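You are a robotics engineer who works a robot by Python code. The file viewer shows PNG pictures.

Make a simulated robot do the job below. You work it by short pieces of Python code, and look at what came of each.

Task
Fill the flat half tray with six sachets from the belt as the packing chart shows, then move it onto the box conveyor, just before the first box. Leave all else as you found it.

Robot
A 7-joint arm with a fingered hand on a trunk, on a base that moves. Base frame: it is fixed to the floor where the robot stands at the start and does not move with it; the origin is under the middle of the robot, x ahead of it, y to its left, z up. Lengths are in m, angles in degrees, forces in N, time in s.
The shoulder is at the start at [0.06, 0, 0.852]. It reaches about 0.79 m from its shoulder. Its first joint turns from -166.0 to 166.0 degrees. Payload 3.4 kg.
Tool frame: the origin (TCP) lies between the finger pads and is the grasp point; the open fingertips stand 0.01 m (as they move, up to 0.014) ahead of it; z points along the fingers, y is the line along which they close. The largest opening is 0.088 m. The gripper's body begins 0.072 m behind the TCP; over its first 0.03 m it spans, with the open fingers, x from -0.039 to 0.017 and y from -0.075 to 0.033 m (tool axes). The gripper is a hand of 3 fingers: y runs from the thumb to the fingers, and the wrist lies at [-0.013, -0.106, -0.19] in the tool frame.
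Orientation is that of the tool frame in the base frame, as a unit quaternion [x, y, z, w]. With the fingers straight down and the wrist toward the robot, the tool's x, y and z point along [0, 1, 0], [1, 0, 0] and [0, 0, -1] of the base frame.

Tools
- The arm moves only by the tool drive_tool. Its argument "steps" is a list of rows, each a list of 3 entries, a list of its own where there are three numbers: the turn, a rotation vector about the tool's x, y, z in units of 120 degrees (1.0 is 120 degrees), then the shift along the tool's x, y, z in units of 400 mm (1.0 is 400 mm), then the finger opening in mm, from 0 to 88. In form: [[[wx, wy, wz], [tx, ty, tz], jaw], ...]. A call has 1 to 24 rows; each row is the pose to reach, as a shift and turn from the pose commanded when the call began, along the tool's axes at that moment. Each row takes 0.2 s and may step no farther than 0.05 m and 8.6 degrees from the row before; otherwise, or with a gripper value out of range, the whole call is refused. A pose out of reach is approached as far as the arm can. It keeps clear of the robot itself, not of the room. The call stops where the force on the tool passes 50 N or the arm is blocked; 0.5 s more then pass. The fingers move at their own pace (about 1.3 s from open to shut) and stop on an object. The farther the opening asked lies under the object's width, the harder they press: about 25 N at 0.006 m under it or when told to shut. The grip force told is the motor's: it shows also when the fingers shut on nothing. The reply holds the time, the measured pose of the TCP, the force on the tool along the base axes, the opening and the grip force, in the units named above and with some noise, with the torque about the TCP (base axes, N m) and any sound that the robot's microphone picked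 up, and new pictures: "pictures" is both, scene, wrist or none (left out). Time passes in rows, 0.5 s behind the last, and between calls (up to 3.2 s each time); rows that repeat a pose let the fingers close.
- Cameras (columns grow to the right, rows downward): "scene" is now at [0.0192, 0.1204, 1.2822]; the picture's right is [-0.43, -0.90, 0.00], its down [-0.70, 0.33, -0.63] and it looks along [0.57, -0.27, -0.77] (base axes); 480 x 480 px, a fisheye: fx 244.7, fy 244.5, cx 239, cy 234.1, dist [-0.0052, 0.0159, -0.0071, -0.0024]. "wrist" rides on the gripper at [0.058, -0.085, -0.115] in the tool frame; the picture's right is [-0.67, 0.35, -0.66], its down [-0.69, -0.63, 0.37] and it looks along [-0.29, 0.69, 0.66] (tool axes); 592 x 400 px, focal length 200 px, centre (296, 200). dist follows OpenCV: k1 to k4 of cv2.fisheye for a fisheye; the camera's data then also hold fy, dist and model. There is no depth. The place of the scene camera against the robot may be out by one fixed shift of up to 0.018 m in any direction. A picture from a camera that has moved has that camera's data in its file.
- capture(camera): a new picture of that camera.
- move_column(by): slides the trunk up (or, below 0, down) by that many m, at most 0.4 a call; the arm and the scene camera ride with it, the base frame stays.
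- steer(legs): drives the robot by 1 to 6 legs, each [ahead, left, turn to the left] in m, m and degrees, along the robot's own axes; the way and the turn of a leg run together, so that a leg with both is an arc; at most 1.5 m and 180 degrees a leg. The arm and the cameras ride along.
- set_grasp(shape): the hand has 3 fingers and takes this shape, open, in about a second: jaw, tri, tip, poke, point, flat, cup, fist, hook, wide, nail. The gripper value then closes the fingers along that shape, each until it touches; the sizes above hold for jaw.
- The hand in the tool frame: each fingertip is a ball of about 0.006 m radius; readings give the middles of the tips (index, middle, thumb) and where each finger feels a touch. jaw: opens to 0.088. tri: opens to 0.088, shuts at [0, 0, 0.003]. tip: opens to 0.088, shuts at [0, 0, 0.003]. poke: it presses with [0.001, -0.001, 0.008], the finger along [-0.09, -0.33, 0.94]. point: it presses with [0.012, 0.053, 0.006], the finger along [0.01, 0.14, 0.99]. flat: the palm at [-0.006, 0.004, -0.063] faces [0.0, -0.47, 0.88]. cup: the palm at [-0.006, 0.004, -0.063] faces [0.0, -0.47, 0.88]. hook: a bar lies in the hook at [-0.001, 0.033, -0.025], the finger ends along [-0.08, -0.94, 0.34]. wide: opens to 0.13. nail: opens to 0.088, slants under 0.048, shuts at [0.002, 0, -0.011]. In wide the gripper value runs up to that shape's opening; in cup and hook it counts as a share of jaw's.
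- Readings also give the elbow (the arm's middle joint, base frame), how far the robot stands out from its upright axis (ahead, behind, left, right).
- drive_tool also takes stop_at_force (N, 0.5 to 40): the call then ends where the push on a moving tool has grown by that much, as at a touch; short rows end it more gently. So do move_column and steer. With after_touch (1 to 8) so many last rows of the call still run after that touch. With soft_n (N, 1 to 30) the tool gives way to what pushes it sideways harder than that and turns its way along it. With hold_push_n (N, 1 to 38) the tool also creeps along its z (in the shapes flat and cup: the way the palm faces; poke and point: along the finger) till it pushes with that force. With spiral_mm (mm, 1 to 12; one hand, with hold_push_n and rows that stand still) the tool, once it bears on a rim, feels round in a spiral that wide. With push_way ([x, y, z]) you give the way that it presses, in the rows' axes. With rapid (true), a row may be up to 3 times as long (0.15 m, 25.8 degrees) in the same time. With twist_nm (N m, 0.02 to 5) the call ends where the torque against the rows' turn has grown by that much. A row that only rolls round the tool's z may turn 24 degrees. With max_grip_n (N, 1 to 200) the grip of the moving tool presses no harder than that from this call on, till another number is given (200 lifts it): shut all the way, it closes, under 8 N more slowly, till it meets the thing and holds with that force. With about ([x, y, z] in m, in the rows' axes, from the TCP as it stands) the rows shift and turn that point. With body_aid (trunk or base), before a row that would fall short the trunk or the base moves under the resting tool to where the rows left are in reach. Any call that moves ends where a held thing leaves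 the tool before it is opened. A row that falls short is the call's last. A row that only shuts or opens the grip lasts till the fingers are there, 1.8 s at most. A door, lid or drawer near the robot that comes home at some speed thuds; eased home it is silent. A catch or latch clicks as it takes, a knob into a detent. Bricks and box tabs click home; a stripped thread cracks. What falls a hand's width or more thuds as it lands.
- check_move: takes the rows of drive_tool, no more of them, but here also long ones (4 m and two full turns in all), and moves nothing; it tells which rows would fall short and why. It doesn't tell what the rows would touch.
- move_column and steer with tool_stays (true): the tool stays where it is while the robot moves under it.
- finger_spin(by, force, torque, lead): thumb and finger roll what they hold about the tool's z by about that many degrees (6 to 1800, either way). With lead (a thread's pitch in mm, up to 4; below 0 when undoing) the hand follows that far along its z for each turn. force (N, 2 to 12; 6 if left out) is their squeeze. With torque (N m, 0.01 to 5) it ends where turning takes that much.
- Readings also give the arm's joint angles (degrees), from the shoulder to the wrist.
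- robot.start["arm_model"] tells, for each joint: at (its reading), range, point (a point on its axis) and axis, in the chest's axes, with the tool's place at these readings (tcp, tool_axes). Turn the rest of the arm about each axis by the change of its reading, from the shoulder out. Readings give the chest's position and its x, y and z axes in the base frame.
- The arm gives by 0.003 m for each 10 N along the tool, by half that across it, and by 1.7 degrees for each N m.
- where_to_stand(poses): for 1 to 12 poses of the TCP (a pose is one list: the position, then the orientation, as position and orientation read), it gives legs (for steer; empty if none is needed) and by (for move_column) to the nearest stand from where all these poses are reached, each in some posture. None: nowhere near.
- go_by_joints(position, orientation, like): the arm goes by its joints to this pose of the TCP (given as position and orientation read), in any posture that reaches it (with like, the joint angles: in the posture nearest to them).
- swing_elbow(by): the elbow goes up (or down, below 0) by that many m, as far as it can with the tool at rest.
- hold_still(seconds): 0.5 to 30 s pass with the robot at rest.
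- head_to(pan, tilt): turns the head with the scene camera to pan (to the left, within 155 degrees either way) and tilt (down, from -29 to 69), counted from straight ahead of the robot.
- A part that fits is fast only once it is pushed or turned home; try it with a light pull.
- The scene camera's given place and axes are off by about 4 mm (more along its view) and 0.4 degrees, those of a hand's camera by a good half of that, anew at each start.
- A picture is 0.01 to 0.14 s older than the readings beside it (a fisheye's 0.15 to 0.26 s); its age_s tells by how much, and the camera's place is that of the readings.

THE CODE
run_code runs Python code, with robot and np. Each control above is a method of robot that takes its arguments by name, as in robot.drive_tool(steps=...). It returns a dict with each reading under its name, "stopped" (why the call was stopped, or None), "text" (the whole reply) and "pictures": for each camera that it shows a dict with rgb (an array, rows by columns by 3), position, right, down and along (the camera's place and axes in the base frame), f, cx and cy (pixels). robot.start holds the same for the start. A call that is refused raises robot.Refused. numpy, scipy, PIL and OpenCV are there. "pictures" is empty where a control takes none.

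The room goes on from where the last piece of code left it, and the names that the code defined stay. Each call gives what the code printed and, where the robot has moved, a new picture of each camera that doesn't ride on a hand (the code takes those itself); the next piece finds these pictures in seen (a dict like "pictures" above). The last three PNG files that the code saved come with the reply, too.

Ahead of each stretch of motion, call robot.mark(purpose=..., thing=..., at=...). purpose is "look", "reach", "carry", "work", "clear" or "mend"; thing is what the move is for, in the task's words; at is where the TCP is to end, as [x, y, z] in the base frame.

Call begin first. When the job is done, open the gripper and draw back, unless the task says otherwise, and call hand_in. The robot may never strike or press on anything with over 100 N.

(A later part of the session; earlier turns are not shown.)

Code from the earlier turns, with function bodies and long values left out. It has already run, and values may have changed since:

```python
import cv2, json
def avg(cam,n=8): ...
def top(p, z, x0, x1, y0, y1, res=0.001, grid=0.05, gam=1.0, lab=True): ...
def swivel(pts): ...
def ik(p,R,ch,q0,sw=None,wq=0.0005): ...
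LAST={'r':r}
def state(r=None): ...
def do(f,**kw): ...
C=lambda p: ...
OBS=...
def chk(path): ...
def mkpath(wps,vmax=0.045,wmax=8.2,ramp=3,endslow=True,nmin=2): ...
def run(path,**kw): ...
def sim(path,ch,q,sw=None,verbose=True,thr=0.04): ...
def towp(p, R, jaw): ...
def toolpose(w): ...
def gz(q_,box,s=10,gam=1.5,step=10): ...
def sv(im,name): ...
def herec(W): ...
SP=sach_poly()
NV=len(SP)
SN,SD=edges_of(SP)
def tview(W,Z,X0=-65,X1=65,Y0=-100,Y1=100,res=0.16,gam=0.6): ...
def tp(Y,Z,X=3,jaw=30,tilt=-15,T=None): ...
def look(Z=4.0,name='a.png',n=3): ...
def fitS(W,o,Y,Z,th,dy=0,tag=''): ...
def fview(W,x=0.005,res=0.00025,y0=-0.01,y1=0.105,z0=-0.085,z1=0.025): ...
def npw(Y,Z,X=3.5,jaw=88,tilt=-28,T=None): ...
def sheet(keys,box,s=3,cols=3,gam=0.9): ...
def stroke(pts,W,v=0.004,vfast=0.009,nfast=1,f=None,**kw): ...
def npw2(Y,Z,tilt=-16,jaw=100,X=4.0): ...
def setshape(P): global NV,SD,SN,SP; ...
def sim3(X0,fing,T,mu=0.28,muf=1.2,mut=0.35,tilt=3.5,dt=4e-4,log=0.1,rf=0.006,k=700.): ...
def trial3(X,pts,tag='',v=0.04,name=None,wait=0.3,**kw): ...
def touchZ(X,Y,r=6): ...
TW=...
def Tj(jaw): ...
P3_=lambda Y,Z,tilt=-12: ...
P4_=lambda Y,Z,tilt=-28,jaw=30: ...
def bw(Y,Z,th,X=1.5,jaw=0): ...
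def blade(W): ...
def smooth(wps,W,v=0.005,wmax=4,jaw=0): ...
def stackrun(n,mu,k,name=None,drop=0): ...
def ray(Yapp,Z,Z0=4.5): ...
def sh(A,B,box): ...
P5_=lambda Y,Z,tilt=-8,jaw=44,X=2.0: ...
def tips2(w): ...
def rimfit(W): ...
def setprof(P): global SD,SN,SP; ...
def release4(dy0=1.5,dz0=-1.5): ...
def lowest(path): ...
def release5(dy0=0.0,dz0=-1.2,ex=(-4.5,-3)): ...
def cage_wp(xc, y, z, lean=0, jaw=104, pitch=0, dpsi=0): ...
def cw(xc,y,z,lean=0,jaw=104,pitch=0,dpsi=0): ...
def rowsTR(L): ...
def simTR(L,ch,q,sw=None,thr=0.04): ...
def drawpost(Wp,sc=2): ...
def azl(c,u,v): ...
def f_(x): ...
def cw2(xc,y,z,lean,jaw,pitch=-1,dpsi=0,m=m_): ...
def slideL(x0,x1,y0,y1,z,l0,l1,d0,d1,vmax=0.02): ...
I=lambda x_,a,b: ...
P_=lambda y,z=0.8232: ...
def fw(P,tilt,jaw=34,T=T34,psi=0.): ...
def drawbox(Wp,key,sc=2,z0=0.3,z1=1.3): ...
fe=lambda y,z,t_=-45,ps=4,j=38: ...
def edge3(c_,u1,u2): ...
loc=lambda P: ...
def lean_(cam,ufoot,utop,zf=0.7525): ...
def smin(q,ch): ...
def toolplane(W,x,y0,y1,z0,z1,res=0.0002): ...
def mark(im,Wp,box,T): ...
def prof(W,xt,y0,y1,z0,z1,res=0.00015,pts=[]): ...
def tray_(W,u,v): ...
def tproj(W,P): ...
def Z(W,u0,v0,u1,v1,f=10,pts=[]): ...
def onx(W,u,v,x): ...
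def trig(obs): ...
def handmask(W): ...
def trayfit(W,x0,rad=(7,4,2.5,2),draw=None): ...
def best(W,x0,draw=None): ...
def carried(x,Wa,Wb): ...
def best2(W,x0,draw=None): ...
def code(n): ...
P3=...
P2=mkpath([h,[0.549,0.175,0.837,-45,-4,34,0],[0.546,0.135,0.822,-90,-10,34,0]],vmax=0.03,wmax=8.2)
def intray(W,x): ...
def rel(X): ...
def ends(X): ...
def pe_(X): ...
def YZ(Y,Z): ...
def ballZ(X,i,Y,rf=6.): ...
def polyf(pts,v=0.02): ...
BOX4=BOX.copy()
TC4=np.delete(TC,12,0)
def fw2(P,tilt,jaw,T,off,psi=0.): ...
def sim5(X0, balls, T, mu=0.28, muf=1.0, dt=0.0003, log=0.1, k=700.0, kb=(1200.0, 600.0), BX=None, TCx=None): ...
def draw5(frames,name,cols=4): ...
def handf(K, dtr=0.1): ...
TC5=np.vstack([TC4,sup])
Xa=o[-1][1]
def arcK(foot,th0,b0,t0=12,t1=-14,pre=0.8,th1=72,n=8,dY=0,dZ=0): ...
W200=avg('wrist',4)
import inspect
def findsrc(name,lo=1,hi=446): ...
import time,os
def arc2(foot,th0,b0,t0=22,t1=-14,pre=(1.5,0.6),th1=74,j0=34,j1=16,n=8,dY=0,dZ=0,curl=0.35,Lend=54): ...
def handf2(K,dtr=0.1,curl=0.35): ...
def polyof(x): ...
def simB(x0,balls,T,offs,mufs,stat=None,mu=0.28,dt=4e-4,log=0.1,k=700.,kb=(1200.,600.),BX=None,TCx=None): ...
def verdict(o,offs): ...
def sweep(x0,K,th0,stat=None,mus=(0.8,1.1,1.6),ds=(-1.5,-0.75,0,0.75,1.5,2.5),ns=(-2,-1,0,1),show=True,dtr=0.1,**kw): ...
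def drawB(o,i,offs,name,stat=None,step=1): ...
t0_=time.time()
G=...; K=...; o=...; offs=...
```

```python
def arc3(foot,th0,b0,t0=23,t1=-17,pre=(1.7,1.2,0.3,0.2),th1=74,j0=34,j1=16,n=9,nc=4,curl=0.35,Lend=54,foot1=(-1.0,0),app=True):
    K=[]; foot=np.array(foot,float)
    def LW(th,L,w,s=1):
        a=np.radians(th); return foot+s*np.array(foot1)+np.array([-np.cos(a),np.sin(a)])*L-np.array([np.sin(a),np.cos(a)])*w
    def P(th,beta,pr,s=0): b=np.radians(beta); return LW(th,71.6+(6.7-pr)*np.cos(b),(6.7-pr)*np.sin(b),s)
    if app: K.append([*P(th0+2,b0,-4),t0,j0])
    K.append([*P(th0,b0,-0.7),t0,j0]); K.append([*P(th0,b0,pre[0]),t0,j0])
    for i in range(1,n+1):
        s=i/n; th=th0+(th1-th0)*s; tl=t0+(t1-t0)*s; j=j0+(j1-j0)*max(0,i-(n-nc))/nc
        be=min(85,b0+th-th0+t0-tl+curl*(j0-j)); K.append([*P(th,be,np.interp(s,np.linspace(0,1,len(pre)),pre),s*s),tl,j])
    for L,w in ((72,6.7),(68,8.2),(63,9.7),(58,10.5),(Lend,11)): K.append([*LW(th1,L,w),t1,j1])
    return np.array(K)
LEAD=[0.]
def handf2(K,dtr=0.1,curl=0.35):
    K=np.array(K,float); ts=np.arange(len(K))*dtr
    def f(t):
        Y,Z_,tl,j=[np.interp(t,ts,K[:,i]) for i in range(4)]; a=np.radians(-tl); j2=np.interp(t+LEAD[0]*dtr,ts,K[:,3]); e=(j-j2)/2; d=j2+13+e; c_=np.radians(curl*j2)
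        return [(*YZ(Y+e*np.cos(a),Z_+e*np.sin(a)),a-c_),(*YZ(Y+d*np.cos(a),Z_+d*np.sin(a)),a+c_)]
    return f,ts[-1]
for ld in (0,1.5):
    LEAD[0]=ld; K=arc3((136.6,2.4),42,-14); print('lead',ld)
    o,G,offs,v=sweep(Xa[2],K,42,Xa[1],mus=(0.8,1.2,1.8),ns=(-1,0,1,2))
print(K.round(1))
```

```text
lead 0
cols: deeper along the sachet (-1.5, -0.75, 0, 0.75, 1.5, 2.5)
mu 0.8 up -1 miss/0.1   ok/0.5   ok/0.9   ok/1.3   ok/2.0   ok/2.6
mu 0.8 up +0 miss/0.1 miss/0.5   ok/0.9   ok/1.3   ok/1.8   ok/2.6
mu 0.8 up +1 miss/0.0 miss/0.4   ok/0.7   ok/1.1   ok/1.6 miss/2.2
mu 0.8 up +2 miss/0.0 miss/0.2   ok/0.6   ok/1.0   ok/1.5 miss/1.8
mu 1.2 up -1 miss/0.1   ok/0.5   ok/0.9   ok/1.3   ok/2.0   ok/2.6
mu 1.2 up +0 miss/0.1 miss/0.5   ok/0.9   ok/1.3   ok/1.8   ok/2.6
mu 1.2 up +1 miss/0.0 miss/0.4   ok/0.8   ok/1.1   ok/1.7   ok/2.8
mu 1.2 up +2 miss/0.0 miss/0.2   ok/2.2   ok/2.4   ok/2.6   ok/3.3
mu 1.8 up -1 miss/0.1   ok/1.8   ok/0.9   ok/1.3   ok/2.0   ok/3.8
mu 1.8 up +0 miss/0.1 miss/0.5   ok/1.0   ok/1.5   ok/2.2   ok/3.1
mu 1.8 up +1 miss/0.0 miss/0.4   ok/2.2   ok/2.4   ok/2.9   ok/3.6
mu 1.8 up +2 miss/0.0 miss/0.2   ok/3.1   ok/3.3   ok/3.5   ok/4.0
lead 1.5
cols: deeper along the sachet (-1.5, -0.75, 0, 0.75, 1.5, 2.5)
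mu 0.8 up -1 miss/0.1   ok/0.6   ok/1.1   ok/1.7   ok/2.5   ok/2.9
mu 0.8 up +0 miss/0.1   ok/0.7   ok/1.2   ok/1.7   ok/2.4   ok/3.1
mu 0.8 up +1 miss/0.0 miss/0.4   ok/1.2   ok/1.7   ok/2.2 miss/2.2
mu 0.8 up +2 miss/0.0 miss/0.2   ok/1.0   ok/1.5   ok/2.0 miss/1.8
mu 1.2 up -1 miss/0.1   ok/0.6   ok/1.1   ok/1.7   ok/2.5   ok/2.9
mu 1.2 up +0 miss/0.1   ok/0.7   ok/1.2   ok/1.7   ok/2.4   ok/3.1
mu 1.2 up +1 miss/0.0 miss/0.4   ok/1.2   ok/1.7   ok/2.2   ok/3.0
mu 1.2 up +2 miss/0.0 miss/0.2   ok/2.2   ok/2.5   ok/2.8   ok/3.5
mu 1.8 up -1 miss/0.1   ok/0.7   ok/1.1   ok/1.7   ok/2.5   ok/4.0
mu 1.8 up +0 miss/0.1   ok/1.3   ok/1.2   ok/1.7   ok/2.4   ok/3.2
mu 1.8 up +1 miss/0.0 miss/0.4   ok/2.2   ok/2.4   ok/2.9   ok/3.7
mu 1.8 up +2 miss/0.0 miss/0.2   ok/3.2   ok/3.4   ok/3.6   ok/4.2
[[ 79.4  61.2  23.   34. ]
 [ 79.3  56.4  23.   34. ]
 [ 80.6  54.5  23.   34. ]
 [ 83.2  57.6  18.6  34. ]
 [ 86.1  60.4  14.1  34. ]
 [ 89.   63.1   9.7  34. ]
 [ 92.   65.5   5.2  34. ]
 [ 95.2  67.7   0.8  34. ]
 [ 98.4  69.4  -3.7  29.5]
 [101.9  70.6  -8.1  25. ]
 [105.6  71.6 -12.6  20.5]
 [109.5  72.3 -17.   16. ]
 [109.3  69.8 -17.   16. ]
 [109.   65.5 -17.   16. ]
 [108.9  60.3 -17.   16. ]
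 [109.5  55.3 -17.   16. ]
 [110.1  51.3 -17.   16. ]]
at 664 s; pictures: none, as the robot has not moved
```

```python
LEAD[0]=0
G0=dict(y=0.1685,z=0.750,x=0.562,psi=0.)
def fY(Y,Z_,tilt,jaw,off,dx=0.):
    return fw2([G0['x']+dx-0.0012,G0['y']+Y*1e-3,G0['z']+Z_*1e-3],tilt,jaw,Tj(jaw),off,G0['psi'])
print({k:(np.round(v[0],3).tolist(),np.round(v[1],3).tolist()) for k,v in OBS.items()})
p,R,ch,q=state(); hh,off=herec(W200); print(off, hh)
h=np.array([*p,-90,-18,30,0.])
wps=[h,fY(30,88,2,32,off),fY(66,78,19,34,off),fY(76,68,23,34,off)]
path=mkpath(wps,vmax=0.022,wmax=6,ramp=2); q1=sim(path,ch,q,thr=0.05); print(chk(path)['text'][:200])
K=arc3((136.6,2.4),42,-14); p2=np.array([fY(*k,off) for k in K]); q2=sim(p2,ch,q1,thr=0.05)
for x in (0.55,0.45,0.35,0.25):
    a=p2[-1].copy(); a[5]=0
    wps=[a,a+[0,-0.003,0.03,0,0,0,0],[0.75*a[0]+0.25*x,a[1]+0.02,0.885,-90,-40,0,0],[0.2*a[0]+0.8*x,0.39,0.880,-90,-72,0,0],[x,0.446,0.834,-90,-81,0,0],[x,0.4518,0.818,-90,-81,0,0]]
    print(x); sim(mkpath(wps,vmax=0.04,wmax=7),ch,q2,thr=0.05)
```

```text
{'post': ([0.044, 0.415, 0.0], [0.083, 0.457, 2.0]), 'postbox': ([0.045, 0.37, 1.15], [0.1, 0.41, 1.27]), 'sensor': ([0.098, 0.43, 0.7], [0.135, 0.465, 0.85]), 'cover': ([0.69, 0.43, 0.83], [0.98, 0.75, 0.87]), 'coverblock': ([0.62, 0.63, 0.6], [0.9, 0.8, 0.96]), 'belt': ([-0.08, 0.455, 0.7], [2.0, 0.617, 0.811]), 'guide': ([0.045, 0.592, 0.79], [0.35, 0.6, 0.84]), 'table': ([0.402, -0.134, 0.742], [2.0, 0.46, 0.75]), 'rail': ([0.358, 0.114, 0.7], [2.0, 0.142, 0.775]), 'bolt': ([0.42, 0.115, 0.7], [0.44, 0.133, 0.794]), 'box': ([0.651, -0.06, 0.7], [0.92, 0.35, 0.8]), 'fpost': ([0.39, -0.36, 0.0], [0.485, -0.26, 2.0]), 'fence': ([0.05, -0.36, 0.0], [2.0, -0.29, 2.0]), 'curtain': ([0.05, -0.31, 0.6], [0.13, -0.25, 1.6]), 'lug': ([0.245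, 0.293, 0.68], [0.28, 0.32, 0.77]), 'sideguide': ([0.36, 0.345, 0.7], [2.0, 0.355, 0.769]), 'lug2': ([0.625, 0.3, 0.7], [0.655, 0.325, 0.772]), 'rail_far': ([-0.08, 0.593, 0.7], [2.0, 0.617, 0.815]), 'tray': ([0.507, 0.167, 0.7], [0.623, 0.352, 0.778]), 'stack': ([0.513, 0.165, 0.7], [0.615, 0.3, 0.806])}
[-0.0015  0.     -0.    ] [  0.5562   0.1647   0.8359 -90.     -18.      30.      -0.    ]
 rows 8 bad 2 qend [-42.  82. -40.  14. -15. 114. 111.] qmin [-46.  43. -44.  14. -15.  77.  95.] qmax [-39.  82. -40.  70.   7. 114. 111.] maxstep [ 5. 11.  3. 21.  5. 11.  4.] elbow [0.28 0.24 0.93]
  near: {'table': (0.043, 'thumb'), 'rail': (0.049, 'tip'), 'tray': (0.015, 'thumb'), 'stack': (-0.006, 'thumb')}
check: would fall short: row 7, 8 (row 7: joint 6 at its end (1 is at the shoulder); short by 0.018 m and 6.0 degrees; no clear posture reaches the last pose from here; it does with the base 0.1 m ahead and 0.0 to the left; it does with the tool turned by [21.0, -19.0, 8.0] degrees about the base axes; with body_aid the robot looks for a place from which the rows are in reach)
fingertips at the last pose, as now bent (base frame): [[0.567, 0.246, 0.817], [0.553, 0.246, 0.817], [0.561, 0.287, 0.8]]
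would fall short: row 7, 8 (row 7: joint 6 at its end (1 is at the shoulder); short by 0.018 m and 6.0 degrees; no clear posture reaches the last pose from here; it does with the base 0.1 m ahead and 
 rows 17 bad 15 qend [-28.  79.  -6.   2. -13. 111. 113.] qmin [-42.  74. -40.   2. -26. 111. 111.] qmax [-28.  82.  -4.  14. -13. 114. 115.] maxstep [2. 3. 5. 8. 3. 3. 2.] elbow [0.3  0.2  0.94]
  near: {'table': (0.03, 'thumb'), 'sideguide': (0.048, 'thumb'), 'tray': (0.002, 'thumb'), 'stack': (-0.006, 'thumb')}
0.55
 rows 14 bad 14 qend [-22.  85.  14.   2.  28.  86. 108.] qmin [-28.  70.  -7.   2. -13.  86. 108.] qmax [-19.  85.  15.   2.  28. 113. 113.] maxstep [2. 4. 3. 0. 4. 6. 2.] elbow [0.31 0.19 0.91]
  near: {'belt': (-0.006, 'tip'), 'table': (0.031, 'pip'), 'sideguide': (0.041, 'palm'), 'tray': (0.031, 'tip'), 'stack': (0.003, 'tip')}
0.45
 rows 14 bad 14 qend [-27.  83.   2.   2.  37.  97. 111.] qmin [-28.  70.  -7.   2. -13.  97. 111.] qmax [-22.  83.   7.   2.  37. 115. 115.] maxstep [2. 4. 3. 0. 5. 5. 2.] elbow [0.3  0.2  0.92]
  near: {'belt': (-0.006, 'tip'), 'table': (0.038, 'pip'), 'tray': (0.032, 'tip'), 'stack': (0.004, 'tip')}
0.35
 rows 14 bad 14 qend [-35.  82.  20.   2.  17. 105. 118.] qmin [-35.  68. -11.   2. -13. 105. 112.] qmax [-24.  82.  28.   5.  17. 115. 121.] maxstep [ 3.  4.  6.  3. 10.  4.  2.] elbow [0.28 0.24 0.93]
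  near: {'belt': (-0.009, 'pip'), 'tray': (0.032, 'tip'), 'stack': (0.004, 'tip')}
0.25
 rows 15 bad 5 qend [-43.   3.   7. 140.  89.  26.  60.] qmin [-43.  -8. -13.   2. -13.  26.  60.] qmax [-27.  79.   7. 140.  89. 115. 114.] maxstep [ 4. 43.  6. 73. 16. 44. 12.] elbow [0.1  0.12 1.18]
  near: {'belt': (-0.004, 'tip'), 'lug': (0.049, 'palm'), 'tray': (0.032, 'tip'), 'stack': (0.004, 'tip')}
at 664 s; pictures: scene
```

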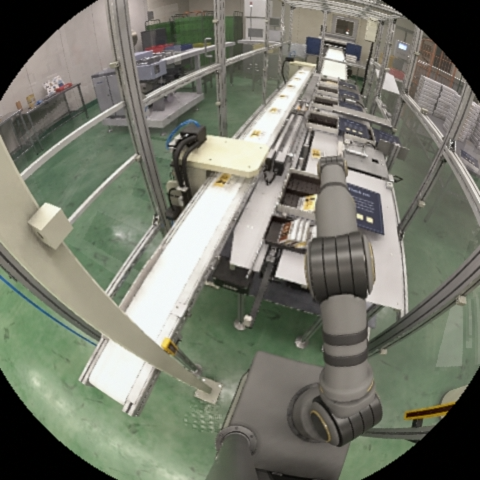

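```python
p,R,ch,q=state()
for bx in (0.139,0.11):
    qq=q.copy()
    for x_ in np.linspace(ch[0],bx,8): ch2=(x_,ch[1],ch[2],ch[3]); qq,e,ea,pts=ik(p,R,ch2,qq,None,0.002)
    print('== base',bx,np.round(qq),round(swivel(pts)))
    wps=[h,fY(30,88,2,32,off),fY(66,78,19,34,off),fY(76,68,23,34,off)]
    q1=sim(mkpath(wps,vmax=0.022,wmax=6,ramp=2),ch2,qq,thr=0.03)
    q2=sim(p2,ch2,q1,thr=0.03)
    for x in (0.55,0.35,0.25):
        a=p2[-1].copy(); a[5]=0
        wps=[a,a+[0,-0.003,0.03,0,0,0,0],[0.75*a[0]+0.25*x,a[1]+0.02,0.885,-90,-40,0,0],[0.2*a[0]+0.8*x,0.39,0.880,-90,-72,0,0],[x,0.446,0.834,-90,-81,0,0],[x,0.4518,0.818,-90,-81,0,0]]
        print(x); sim(mkpath(wps,vmax=0.04,wmax=7),ch2,q2,thr=0.04)
```

```text
== base 0.139 [-62.  14. -46. 109.  -9.  66. 110.] -11
 rows 8 bad 0 qend [-70.  54. -40.  73. -16.  99. 126.] qmin [-71.  14. -46.  73. -16.  66. 110.] qmax [-62.  54. -40. 109.  -9.  99. 126.] maxstep [3. 7. 1. 6. 2. 5. 4.] elbow [0.3  0.29 1.05]
  near: {'tray': (0.015, 'thumb'), 'stack': (-0.006, 'thumb')}
 rows 17 bad 0 qend [-65.  31. -37.  93.   1.  72. 120.] qmin [-70.  29. -40.  72. -16.  72. 120.] qmax [-65.  56. -37.  93.   1.  99. 127.] maxstep [1. 3. 0. 3. 2. 3. 1.] elbow [0.28 0.21 1.13]
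  near: {'table': (0.029, 'thumb'), 'tray': (0.002, 'thumb'), 'stack': (-0.006, 'thumb')}
0.55
 rows 14 bad 0 qend [-49.  27. -21. 108.  74.  48.  68.] qmin [-66.  13. -38.  91.  -1.  48.  68.] qmax [-49.  31. -21. 109.  74.  77. 120.] maxstep [ 2.  5.  4.  3. 11.  4.  8.] elbow [0.31 0.18 1.14]
  near: {'belt': (-0.004, 'tip'), 'table': (0.028, 'pip'), 'sideguide': (0.031, 'palm'), 'tray': (0.024, 'palm'), 'stack': (0.002, 'tip')}
0.35
 rows 14 bad 0 qend [-102.   -1.  -46.  144.   95.   23.   58.] qmin [-102.  -18.  -46.   91.   -1.   18.   58.] qmax [-65.  31. -33. 145.  95.  77. 120.] maxstep [15.  8. 10.  7. 27. 10. 23.] elbow [0.22 0.11 1.18]
  near: {'belt': (-0.004, 'tip'), 'sideguide': (0.033, 'palm'), 'tray': (0.03, 'tip'), 'stack': (0.002, 'tip')}
0.25
 rows 15 bad 5 qend [-134.  -11.  -54.  147.   54.   -0.  114.] qmin [-134.  -29.  -54.   91.   -1.   -0.  114.] qmax [-65.  31. -14. 147.  54.  77. 145.] maxstep [26.  8. 25.  8. 15. 10. 16.] elbow [0.24 0.08 1.18]
  near: {'belt': (-0.006, 'tip'), 'tray': (0.03, 'tip'), 'stack': (0.002, 'tip')}
== base 0.11 [-58.  21. -46. 102.  -4.  67. 105.] -16
 rows 8 bad 0 qend [-66.  60. -42.  64. -14. 100. 122.] qmin [-67.  21. -46.  64. -14.  67. 105.] qmax [-58.  60. -42. 102.  -4. 100. 122.] maxstep [3. 7. 1. 7. 2. 5. 4.] elbow [0.29 0.29 1.03]
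  near: {'tray': (0.015, 'thumb'), 'stack': (-0.006, 'thumb')}
 rows 17 bad 0 qend [-61.  36. -38.  85.   4.  74. 116.] qmin [-66.  34. -42.  63. -14.  74. 116.] qmax [-61.  62. -38.  85.   4. 100. 123.] maxstep [1. 3. 0. 3. 2. 3. 1.] elbow [0.27 0.22 1.12]
  near: {'table': (0.029, 'thumb'), 'tray': (0.002, 'thumb'), 'stack': (-0.006, 'thumb')}
0.55
 rows 14 bad 0 qend [-44.  32. -19. 101.  71.  50.  70.] qmin [-62.  19. -39.  83.   2.  50.  70.] qmax [-44.  36. -19. 101.  71.  79. 116.] maxstep [ 2.  5.  4.  3. 10.  3.  7.] elbow [0.3  0.19 1.13]
  near: {'belt': (-0.004, 'tip'), 'table': (0.028, 'pip'), 'sideguide': (0.031, 'palm'), 'tray': (0.024, 'palm'), 'stack': (0.002, 'tip')}
0.35
 rows 14 bad 0 qend [-84.   3. -33. 140.  90.  28.  60.] qmin [-84. -12. -39.  83.   2.  26.  60.] qmax [-61.  36. -33. 141.  90.  79. 116.] maxstep [ 5.  7.  1.  7. 24.  8. 19.] elbow [0.19 0.12 1.18]
  near: {'belt': (-0.004, 'tip'), 'sideguide': (0.033, 'palm'), 'tray': (0.03, 'tip'), 'stack': (0.002, 'tip')}
0.25
 rows 15 bad 4 qend [-129.  -10.  -57.  147.   96.    6.   66.] qmin [-129.  -26.  -57.   83.    2.    5.   66.] qmax [-61.  36. -21. 147.  96.  79. 131.] maxstep [27.  8. 24.  8. 44.  9. 43.] elbow [0.21 0.08 1.18]
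  near: {'belt': (-0.006, 'tip'), 'tray': (0.03, 'tip'), 'stack': (0.002, 'tip')}
at 664 s; pictures: none, as the robot has not moved
```

```python
robot.mark(purpose='mend',thing='sachets in the half tray (stand from which the top sachet is in reach)',at=[0.556,0.165,0.836])
r=do(robot.steer,legs=[[0.095,0,0]],tool_stays=True)
print(r['robot x, y, heading'],r['chest position'],r['joint angles'])
W201=avg('wrist',8); hh,off=herec(W201); print(off,hh)
x,res=None,None
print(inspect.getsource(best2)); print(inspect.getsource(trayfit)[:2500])
sv(gz(W201,(60,160,330,400),5,0.8),'a.png')
```

```text
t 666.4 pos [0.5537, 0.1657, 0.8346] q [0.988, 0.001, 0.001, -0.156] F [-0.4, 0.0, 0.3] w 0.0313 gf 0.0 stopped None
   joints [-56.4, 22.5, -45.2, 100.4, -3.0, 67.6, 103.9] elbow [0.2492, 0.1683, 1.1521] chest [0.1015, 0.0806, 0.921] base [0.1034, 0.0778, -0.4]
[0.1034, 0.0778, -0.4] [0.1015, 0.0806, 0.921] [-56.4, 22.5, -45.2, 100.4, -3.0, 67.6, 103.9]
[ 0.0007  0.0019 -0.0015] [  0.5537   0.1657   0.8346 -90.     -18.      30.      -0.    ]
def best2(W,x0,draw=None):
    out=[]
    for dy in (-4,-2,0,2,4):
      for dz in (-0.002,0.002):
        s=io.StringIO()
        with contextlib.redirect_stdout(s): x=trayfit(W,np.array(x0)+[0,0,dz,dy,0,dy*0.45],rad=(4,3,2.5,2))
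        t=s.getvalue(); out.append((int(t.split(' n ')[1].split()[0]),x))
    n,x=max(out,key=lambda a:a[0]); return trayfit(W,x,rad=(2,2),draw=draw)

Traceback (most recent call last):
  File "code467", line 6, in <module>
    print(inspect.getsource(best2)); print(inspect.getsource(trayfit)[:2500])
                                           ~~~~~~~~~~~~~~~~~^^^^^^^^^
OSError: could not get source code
at 666 s; pictures: scene
```

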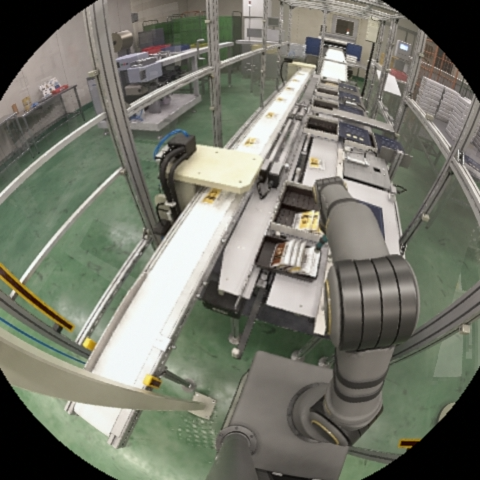

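```python
print(findsrc('trayfit',1,470),findsrc('toolpose',1,470),findsrc('C',1,470),findsrc('pnp2',1,470))
sv(np.hstack([top(C(w_),0.779,0.48,0.64,0.14,0.36,0.00025,0.01,0.9) for w_ in (W200,W201)]),'t1.png')
sv(gz(W201,(60,160,330,400),5,0.8),'a.png')
```

```text
[405] [73] [] [53]
at 666 s; pictures: t1.png, a.png
```

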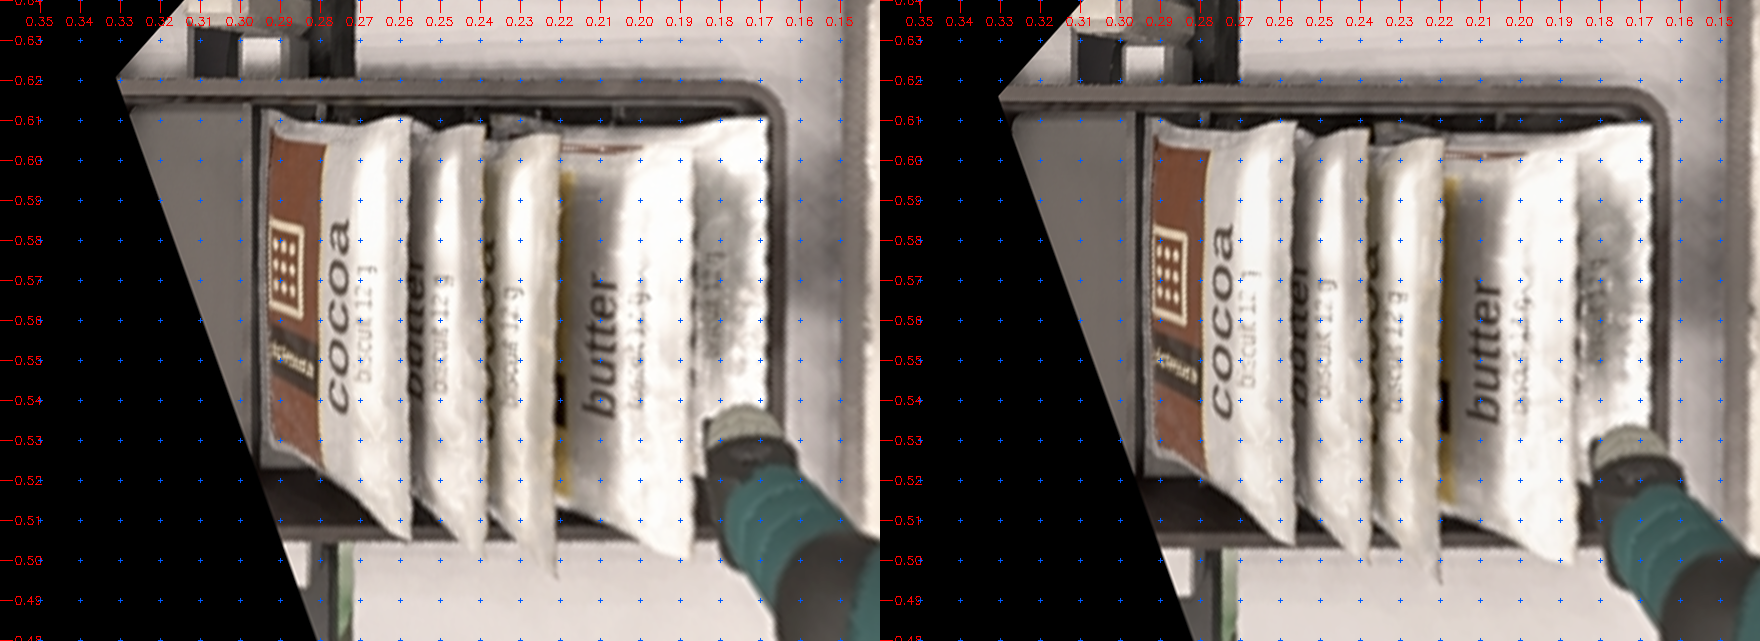

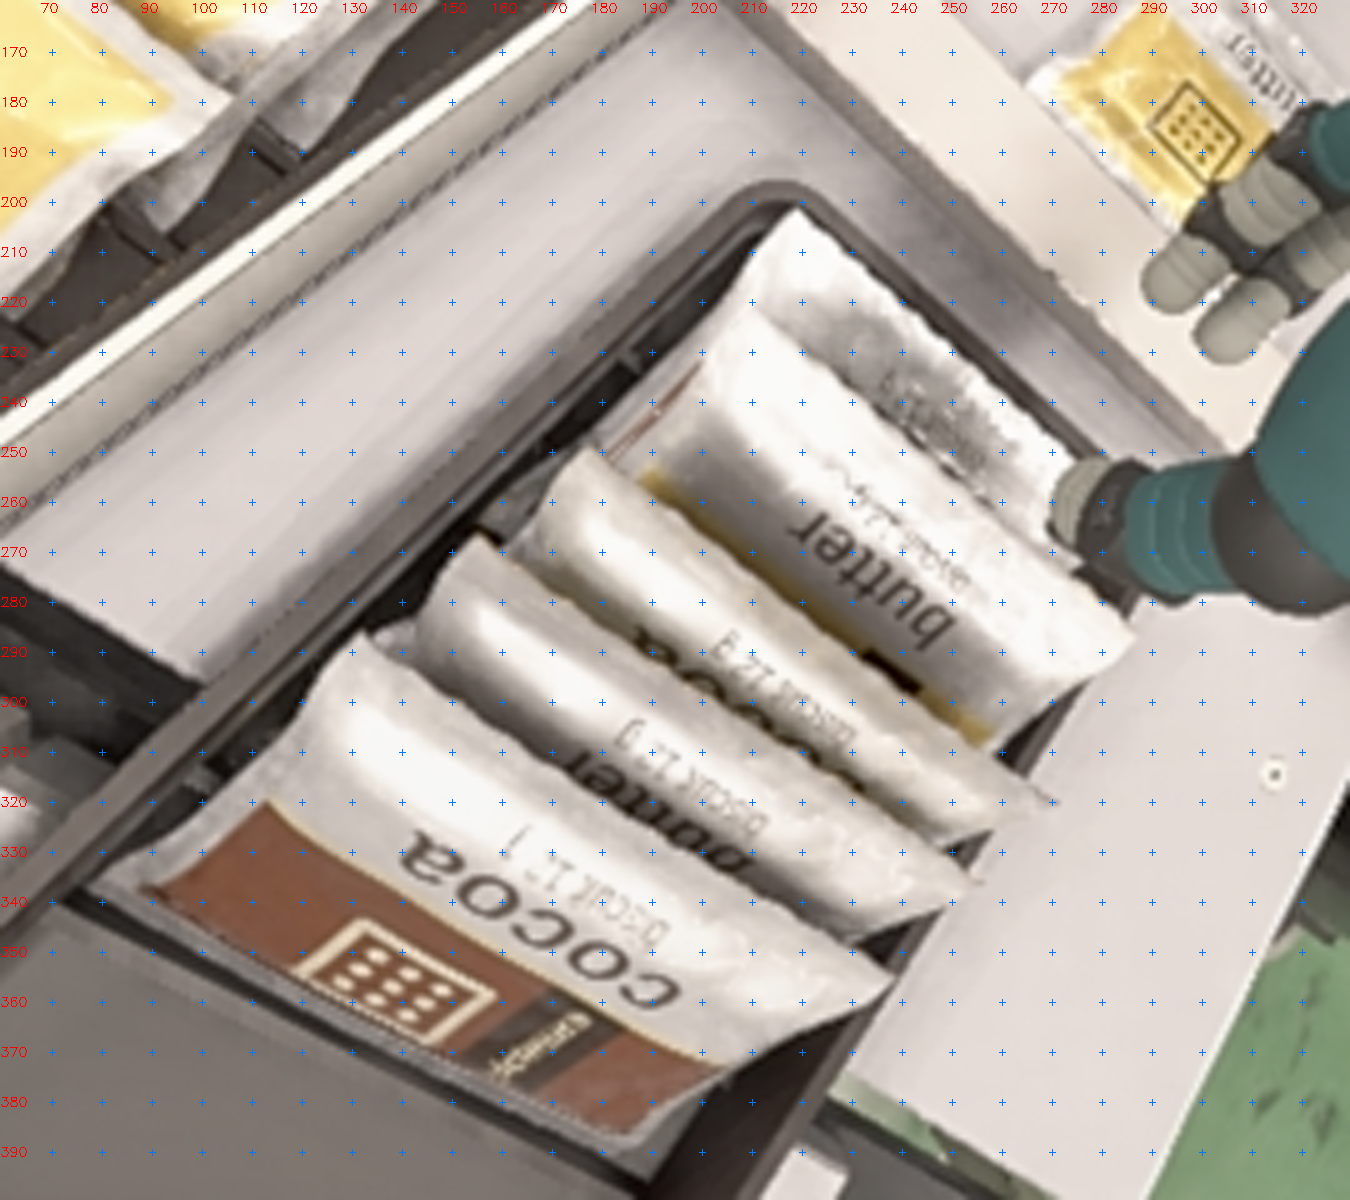

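```python
G0.update(y=0.1670,x=0.5607)
p,R,ch,q=state(); h=np.array(towp(p,R,30),float)
wps=[h,fY(30,86,2,32,off),fY(66,77,19,34,off),fY(78,65,23,34,off)]
path=mkpath(wps,vmax=0.022,wmax=6,ramp=2); sim(path,ch,q,thr=0.03); t_=chk(path)['text']; assert 'every row' in t_
robot.mark(purpose='mend',thing='cocoa sachet (#6), top of the stack',at=[float(a) for a in fY(110,51,-17,16,off)[:3]])
r=run(path)
W202=avg('wrist',10); W=W202; pt,Rt=toolpose(W); print(r['fingertips'],herec(W)[1]); print('tips',np.round([pt+Rt@t_ for t_ in np.array(r['fingertips'])],4),C(W)['position'])
sv(gz(W,(170,130,400,360),5,0.9),'a.png'); sv(W['rgb'],'b.png')
```

```text
rows 8 bad 0 qend [-64.  62. -42.  60. -13. 101. 121.] qmin [-65.  22. -45.  60. -13.  68. 104.] qmax [-56.  62. -42. 100.  -3. 101. 121.] maxstep [3. 7. 1. 7. 2. 5. 4.] elbow [0.29 0.29 1.02]
  near: {'tray': (0.011, 'thumb'), 'stack': (-0.006, 'thumb')}
check: every row is in reach
fingertips at the last pose, as now bent (base frame): [[0.567, 0.248, 0.813], [0.553, 0.248, 0.813], [0.562, 0.288, 0.797]]
t 669.2 pos [0.5627, 0.2674, 0.8055] q [0.98, -0.001, -0.001, 0.198] F [-0.3, -0.3, -0.3] w 0.0342 gf 0.1 stopped None
   joints [-63.6, 62.2, -41.2, 59.8, -13.8, 100.9, 120.7] elbow [0.2908, 0.2865, 1.0217] chest [0.1015, 0.081, 0.9209] base [0.1033, 0.0778, -0.4]
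   >> joints allow a turn about the tool's z of: [20.0, -250.0]
[[0.0055, 0.0229, 0.0022], [-0.0085, 0.0232, 0.0036], [-0.0002, -0.023, 0.0014]] [ 0.0002 -0.001  -0.0014]
tips [[0.568  0.2464 0.8138]
 [0.554  0.2456 0.8126]
 [0.5624 0.2891 0.7967]] [0.6236 0.3955 0.8808]
at 669 s; pictures: scene, a.png, b.png
```

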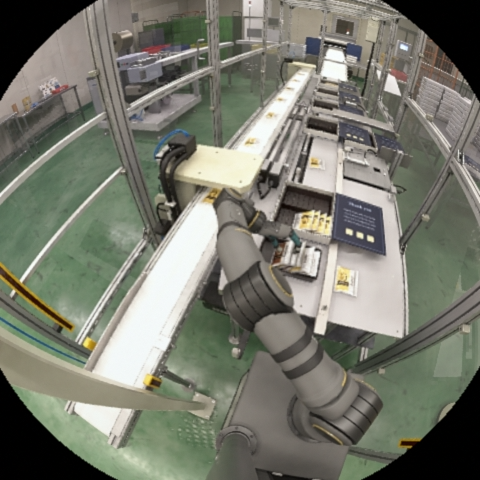

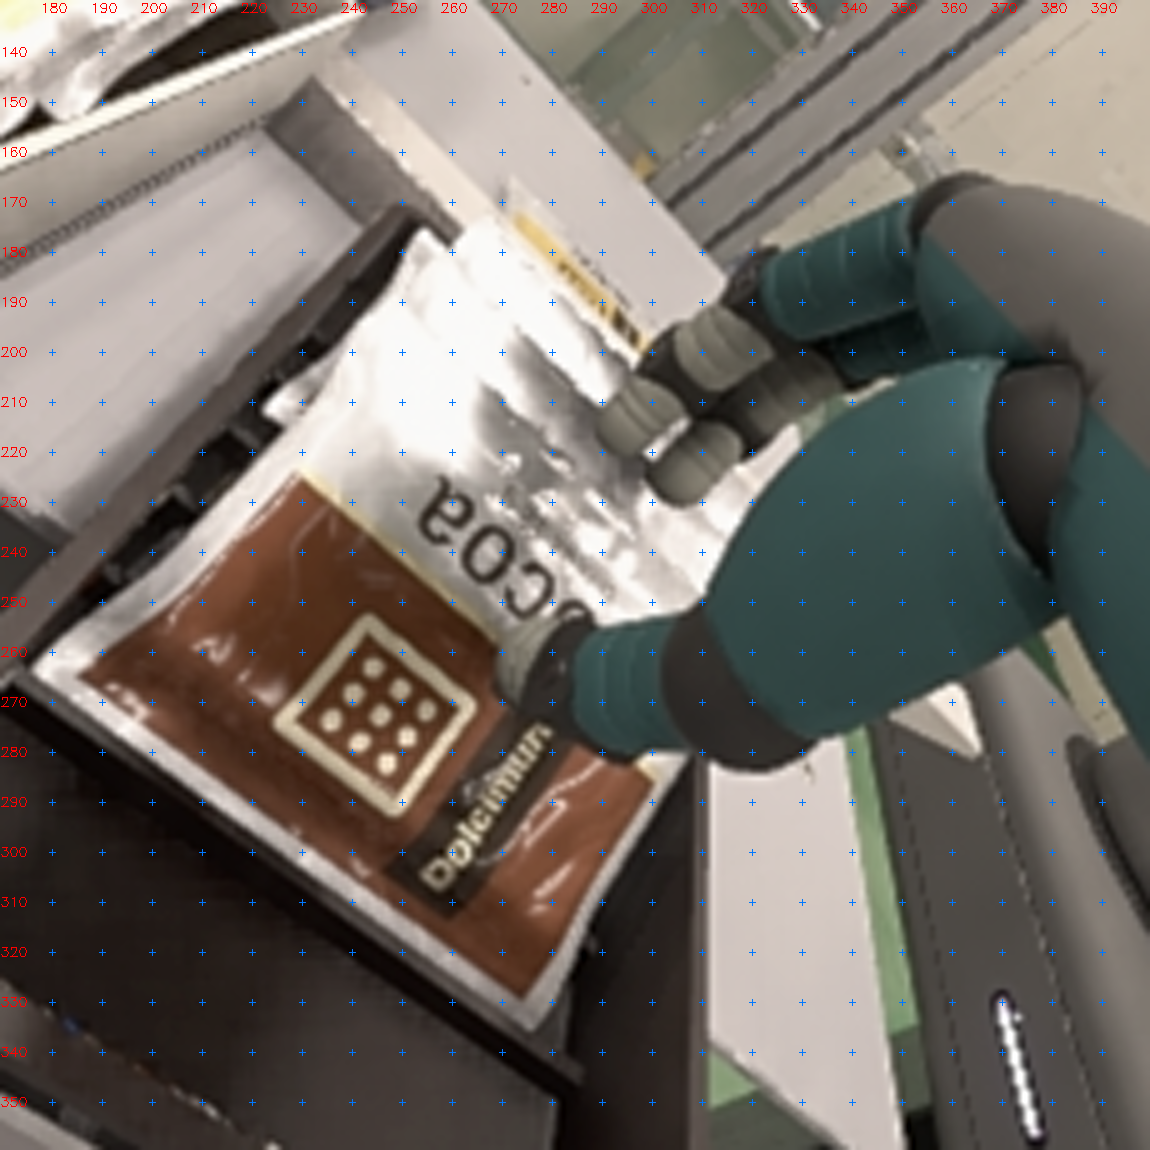

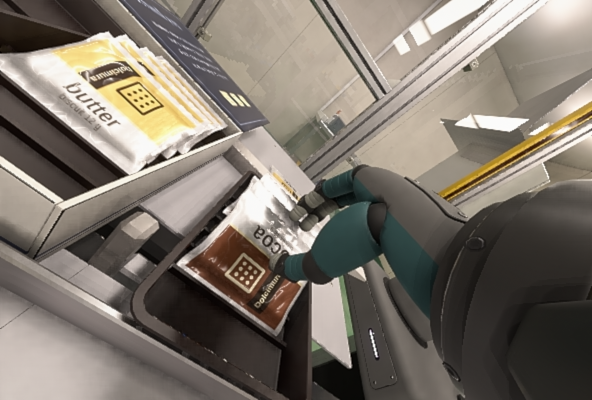

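```python
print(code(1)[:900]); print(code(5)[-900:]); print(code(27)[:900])
sv(cv2.resize(robot.start['pictures']['wrist']['rgb'],None,fx=2.5,fy=2.5,interpolation=cv2.INTER_CUBIC),'a.png')
sv(cv2.resize(P2['rgb'],None,fx=2.5,fy=2.5,interpolation=cv2.INTER_CUBIC),'b.png')
sv(cv2.resize(P3['rgb'],None,fx=2.5,fy=2.5,interpolation=cv2.INTER_CUBIC),'c.png')
```

```text
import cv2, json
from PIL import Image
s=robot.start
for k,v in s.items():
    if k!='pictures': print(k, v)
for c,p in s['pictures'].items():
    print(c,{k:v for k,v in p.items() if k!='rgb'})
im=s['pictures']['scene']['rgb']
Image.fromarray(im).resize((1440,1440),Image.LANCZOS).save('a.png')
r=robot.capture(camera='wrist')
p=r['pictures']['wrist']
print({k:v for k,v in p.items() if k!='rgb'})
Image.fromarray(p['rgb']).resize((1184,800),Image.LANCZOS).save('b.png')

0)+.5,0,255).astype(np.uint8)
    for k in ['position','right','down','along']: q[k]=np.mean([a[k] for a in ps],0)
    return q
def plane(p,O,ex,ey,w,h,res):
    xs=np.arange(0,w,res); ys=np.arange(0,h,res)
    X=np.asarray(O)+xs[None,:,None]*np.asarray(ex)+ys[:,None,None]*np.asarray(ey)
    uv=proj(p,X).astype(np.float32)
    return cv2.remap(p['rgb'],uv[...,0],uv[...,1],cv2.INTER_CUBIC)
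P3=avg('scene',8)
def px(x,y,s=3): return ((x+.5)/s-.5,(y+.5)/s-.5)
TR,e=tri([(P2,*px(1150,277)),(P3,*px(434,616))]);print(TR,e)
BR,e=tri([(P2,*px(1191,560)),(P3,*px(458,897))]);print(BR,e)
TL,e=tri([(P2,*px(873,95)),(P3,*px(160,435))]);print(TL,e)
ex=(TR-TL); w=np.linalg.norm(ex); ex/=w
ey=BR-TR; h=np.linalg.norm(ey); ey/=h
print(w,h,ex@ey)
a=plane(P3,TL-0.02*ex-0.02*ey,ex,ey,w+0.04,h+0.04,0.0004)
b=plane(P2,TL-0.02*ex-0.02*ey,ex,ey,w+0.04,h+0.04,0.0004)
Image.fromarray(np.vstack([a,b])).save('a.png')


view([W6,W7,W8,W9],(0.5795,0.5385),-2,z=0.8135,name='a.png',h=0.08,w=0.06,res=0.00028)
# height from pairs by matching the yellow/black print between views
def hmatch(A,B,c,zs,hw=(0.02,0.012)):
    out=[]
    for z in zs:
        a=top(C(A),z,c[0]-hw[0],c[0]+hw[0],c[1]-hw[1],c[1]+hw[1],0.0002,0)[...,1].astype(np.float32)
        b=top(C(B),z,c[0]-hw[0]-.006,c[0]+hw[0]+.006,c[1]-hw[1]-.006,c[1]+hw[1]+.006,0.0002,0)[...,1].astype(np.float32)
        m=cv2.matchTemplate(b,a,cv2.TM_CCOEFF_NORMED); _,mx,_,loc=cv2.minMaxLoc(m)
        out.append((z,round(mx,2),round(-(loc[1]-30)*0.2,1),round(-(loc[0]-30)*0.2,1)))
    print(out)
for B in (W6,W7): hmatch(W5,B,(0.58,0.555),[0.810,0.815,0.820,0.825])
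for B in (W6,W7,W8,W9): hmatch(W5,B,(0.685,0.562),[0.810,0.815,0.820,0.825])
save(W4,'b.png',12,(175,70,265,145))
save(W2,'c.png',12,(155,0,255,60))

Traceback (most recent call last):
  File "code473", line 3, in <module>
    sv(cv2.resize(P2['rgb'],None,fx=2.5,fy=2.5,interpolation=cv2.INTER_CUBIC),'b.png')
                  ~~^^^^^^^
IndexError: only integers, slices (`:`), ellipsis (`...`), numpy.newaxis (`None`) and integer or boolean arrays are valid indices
at 669 s; pictures: a.png
```

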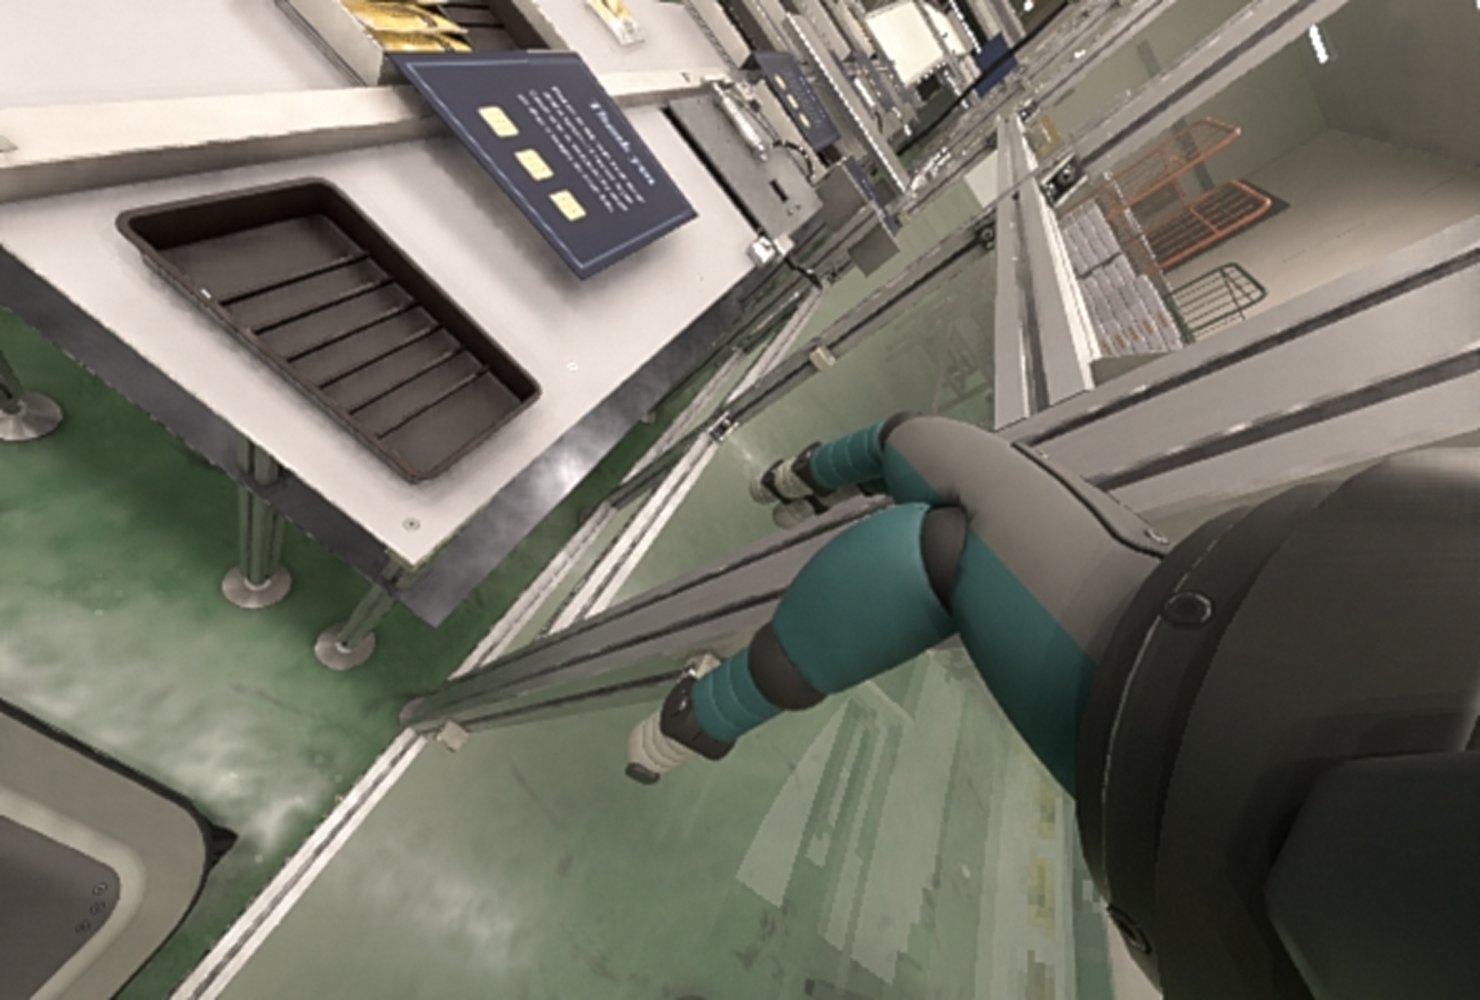

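```python
cands=[k for k,v in globals().items() if isinstance(v,dict) and v.get('model')=='fisheye']
print([(k,np.round(globals()[k]['along'],2).tolist()) for k in cands if globals()[k]['along'][1]<-0.5])
print(type(P3))
if isinstance(P3,dict): sv(cv2.resize(P3['rgb'][110:330,20:200],None,fx=6,fy=6,interpolation=cv2.INTER_CUBIC),'c.png')
```

```text
[]
<class 'numpy.ndarray'>
at 669 s; pictures: none, as the robot has not moved
```

```python
HP=LAST['r']['head pan, tilt']; print(HP)
robot.mark(purpose='look',thing='packing chart',at=[float(a) for a in state()[0]])
r=robot.head_to(pan=-85,tilt=0); print(r['head pan, tilt'])
CHART=avg('scene',12); print(CHART['position'])
sv(cv2.resize(CHART['rgb'],None,fx=3,fy=3,interpolation=cv2.INTER_CUBIC),'chart.png')
```

```text
[20.0, 49.9]
[-84.9, -0.1]
[0.0505 0.1315 1.4461]
at 671 s; pictures: scene, chart.png
```

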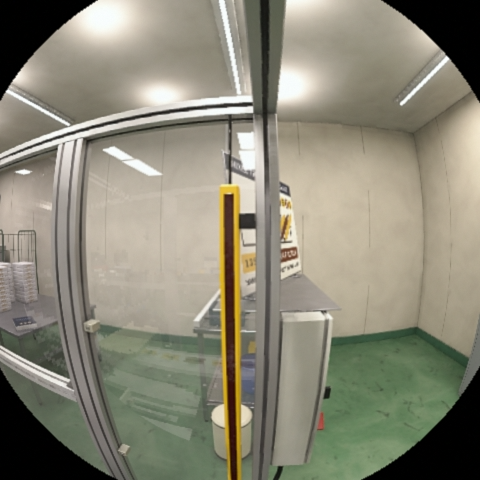

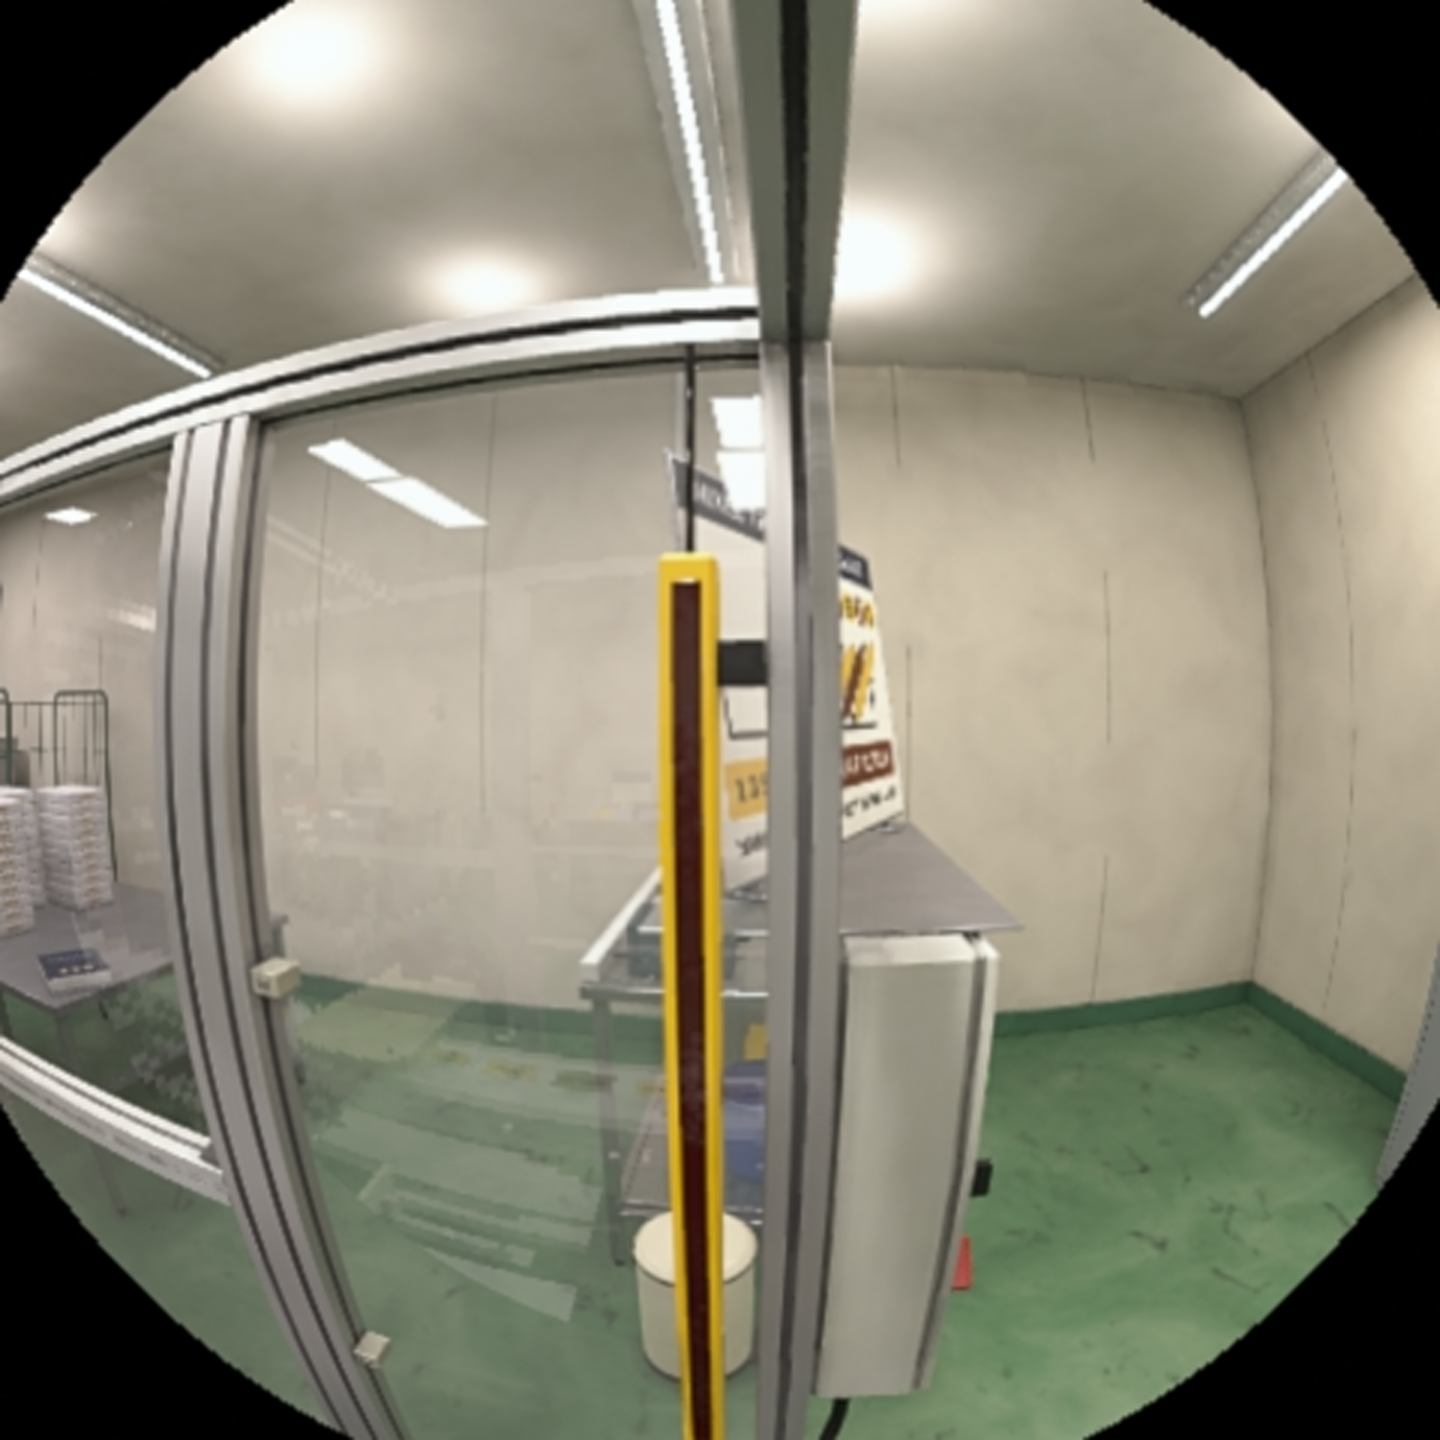

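```python
sv(cv2.resize(CHART['rgb'][145:305,215:315],None,fx=8,fy=8,interpolation=cv2.INTER_CUBIC),'chart.png')
robot.mark(purpose='look',thing='half tray and belt',at=[float(a) for a in state()[0]])
r=robot.head_to(pan=20,tilt=50); LAST['r']=r; print(r['position'],r['fingertips'])
W203=avg('wrist',12); W=W203
sv(gz(W,(170,165,320,345),7,2.2),'a.png')
```

```text
[0.5628, 0.2673, 0.8055] [[0.0055, 0.0229, 0.0022], [-0.0085, 0.0232, 0.0036], [-0.0002, -0.023, 0.0014]]
at 674 s; pictures: scene, chart.png, a.png
```

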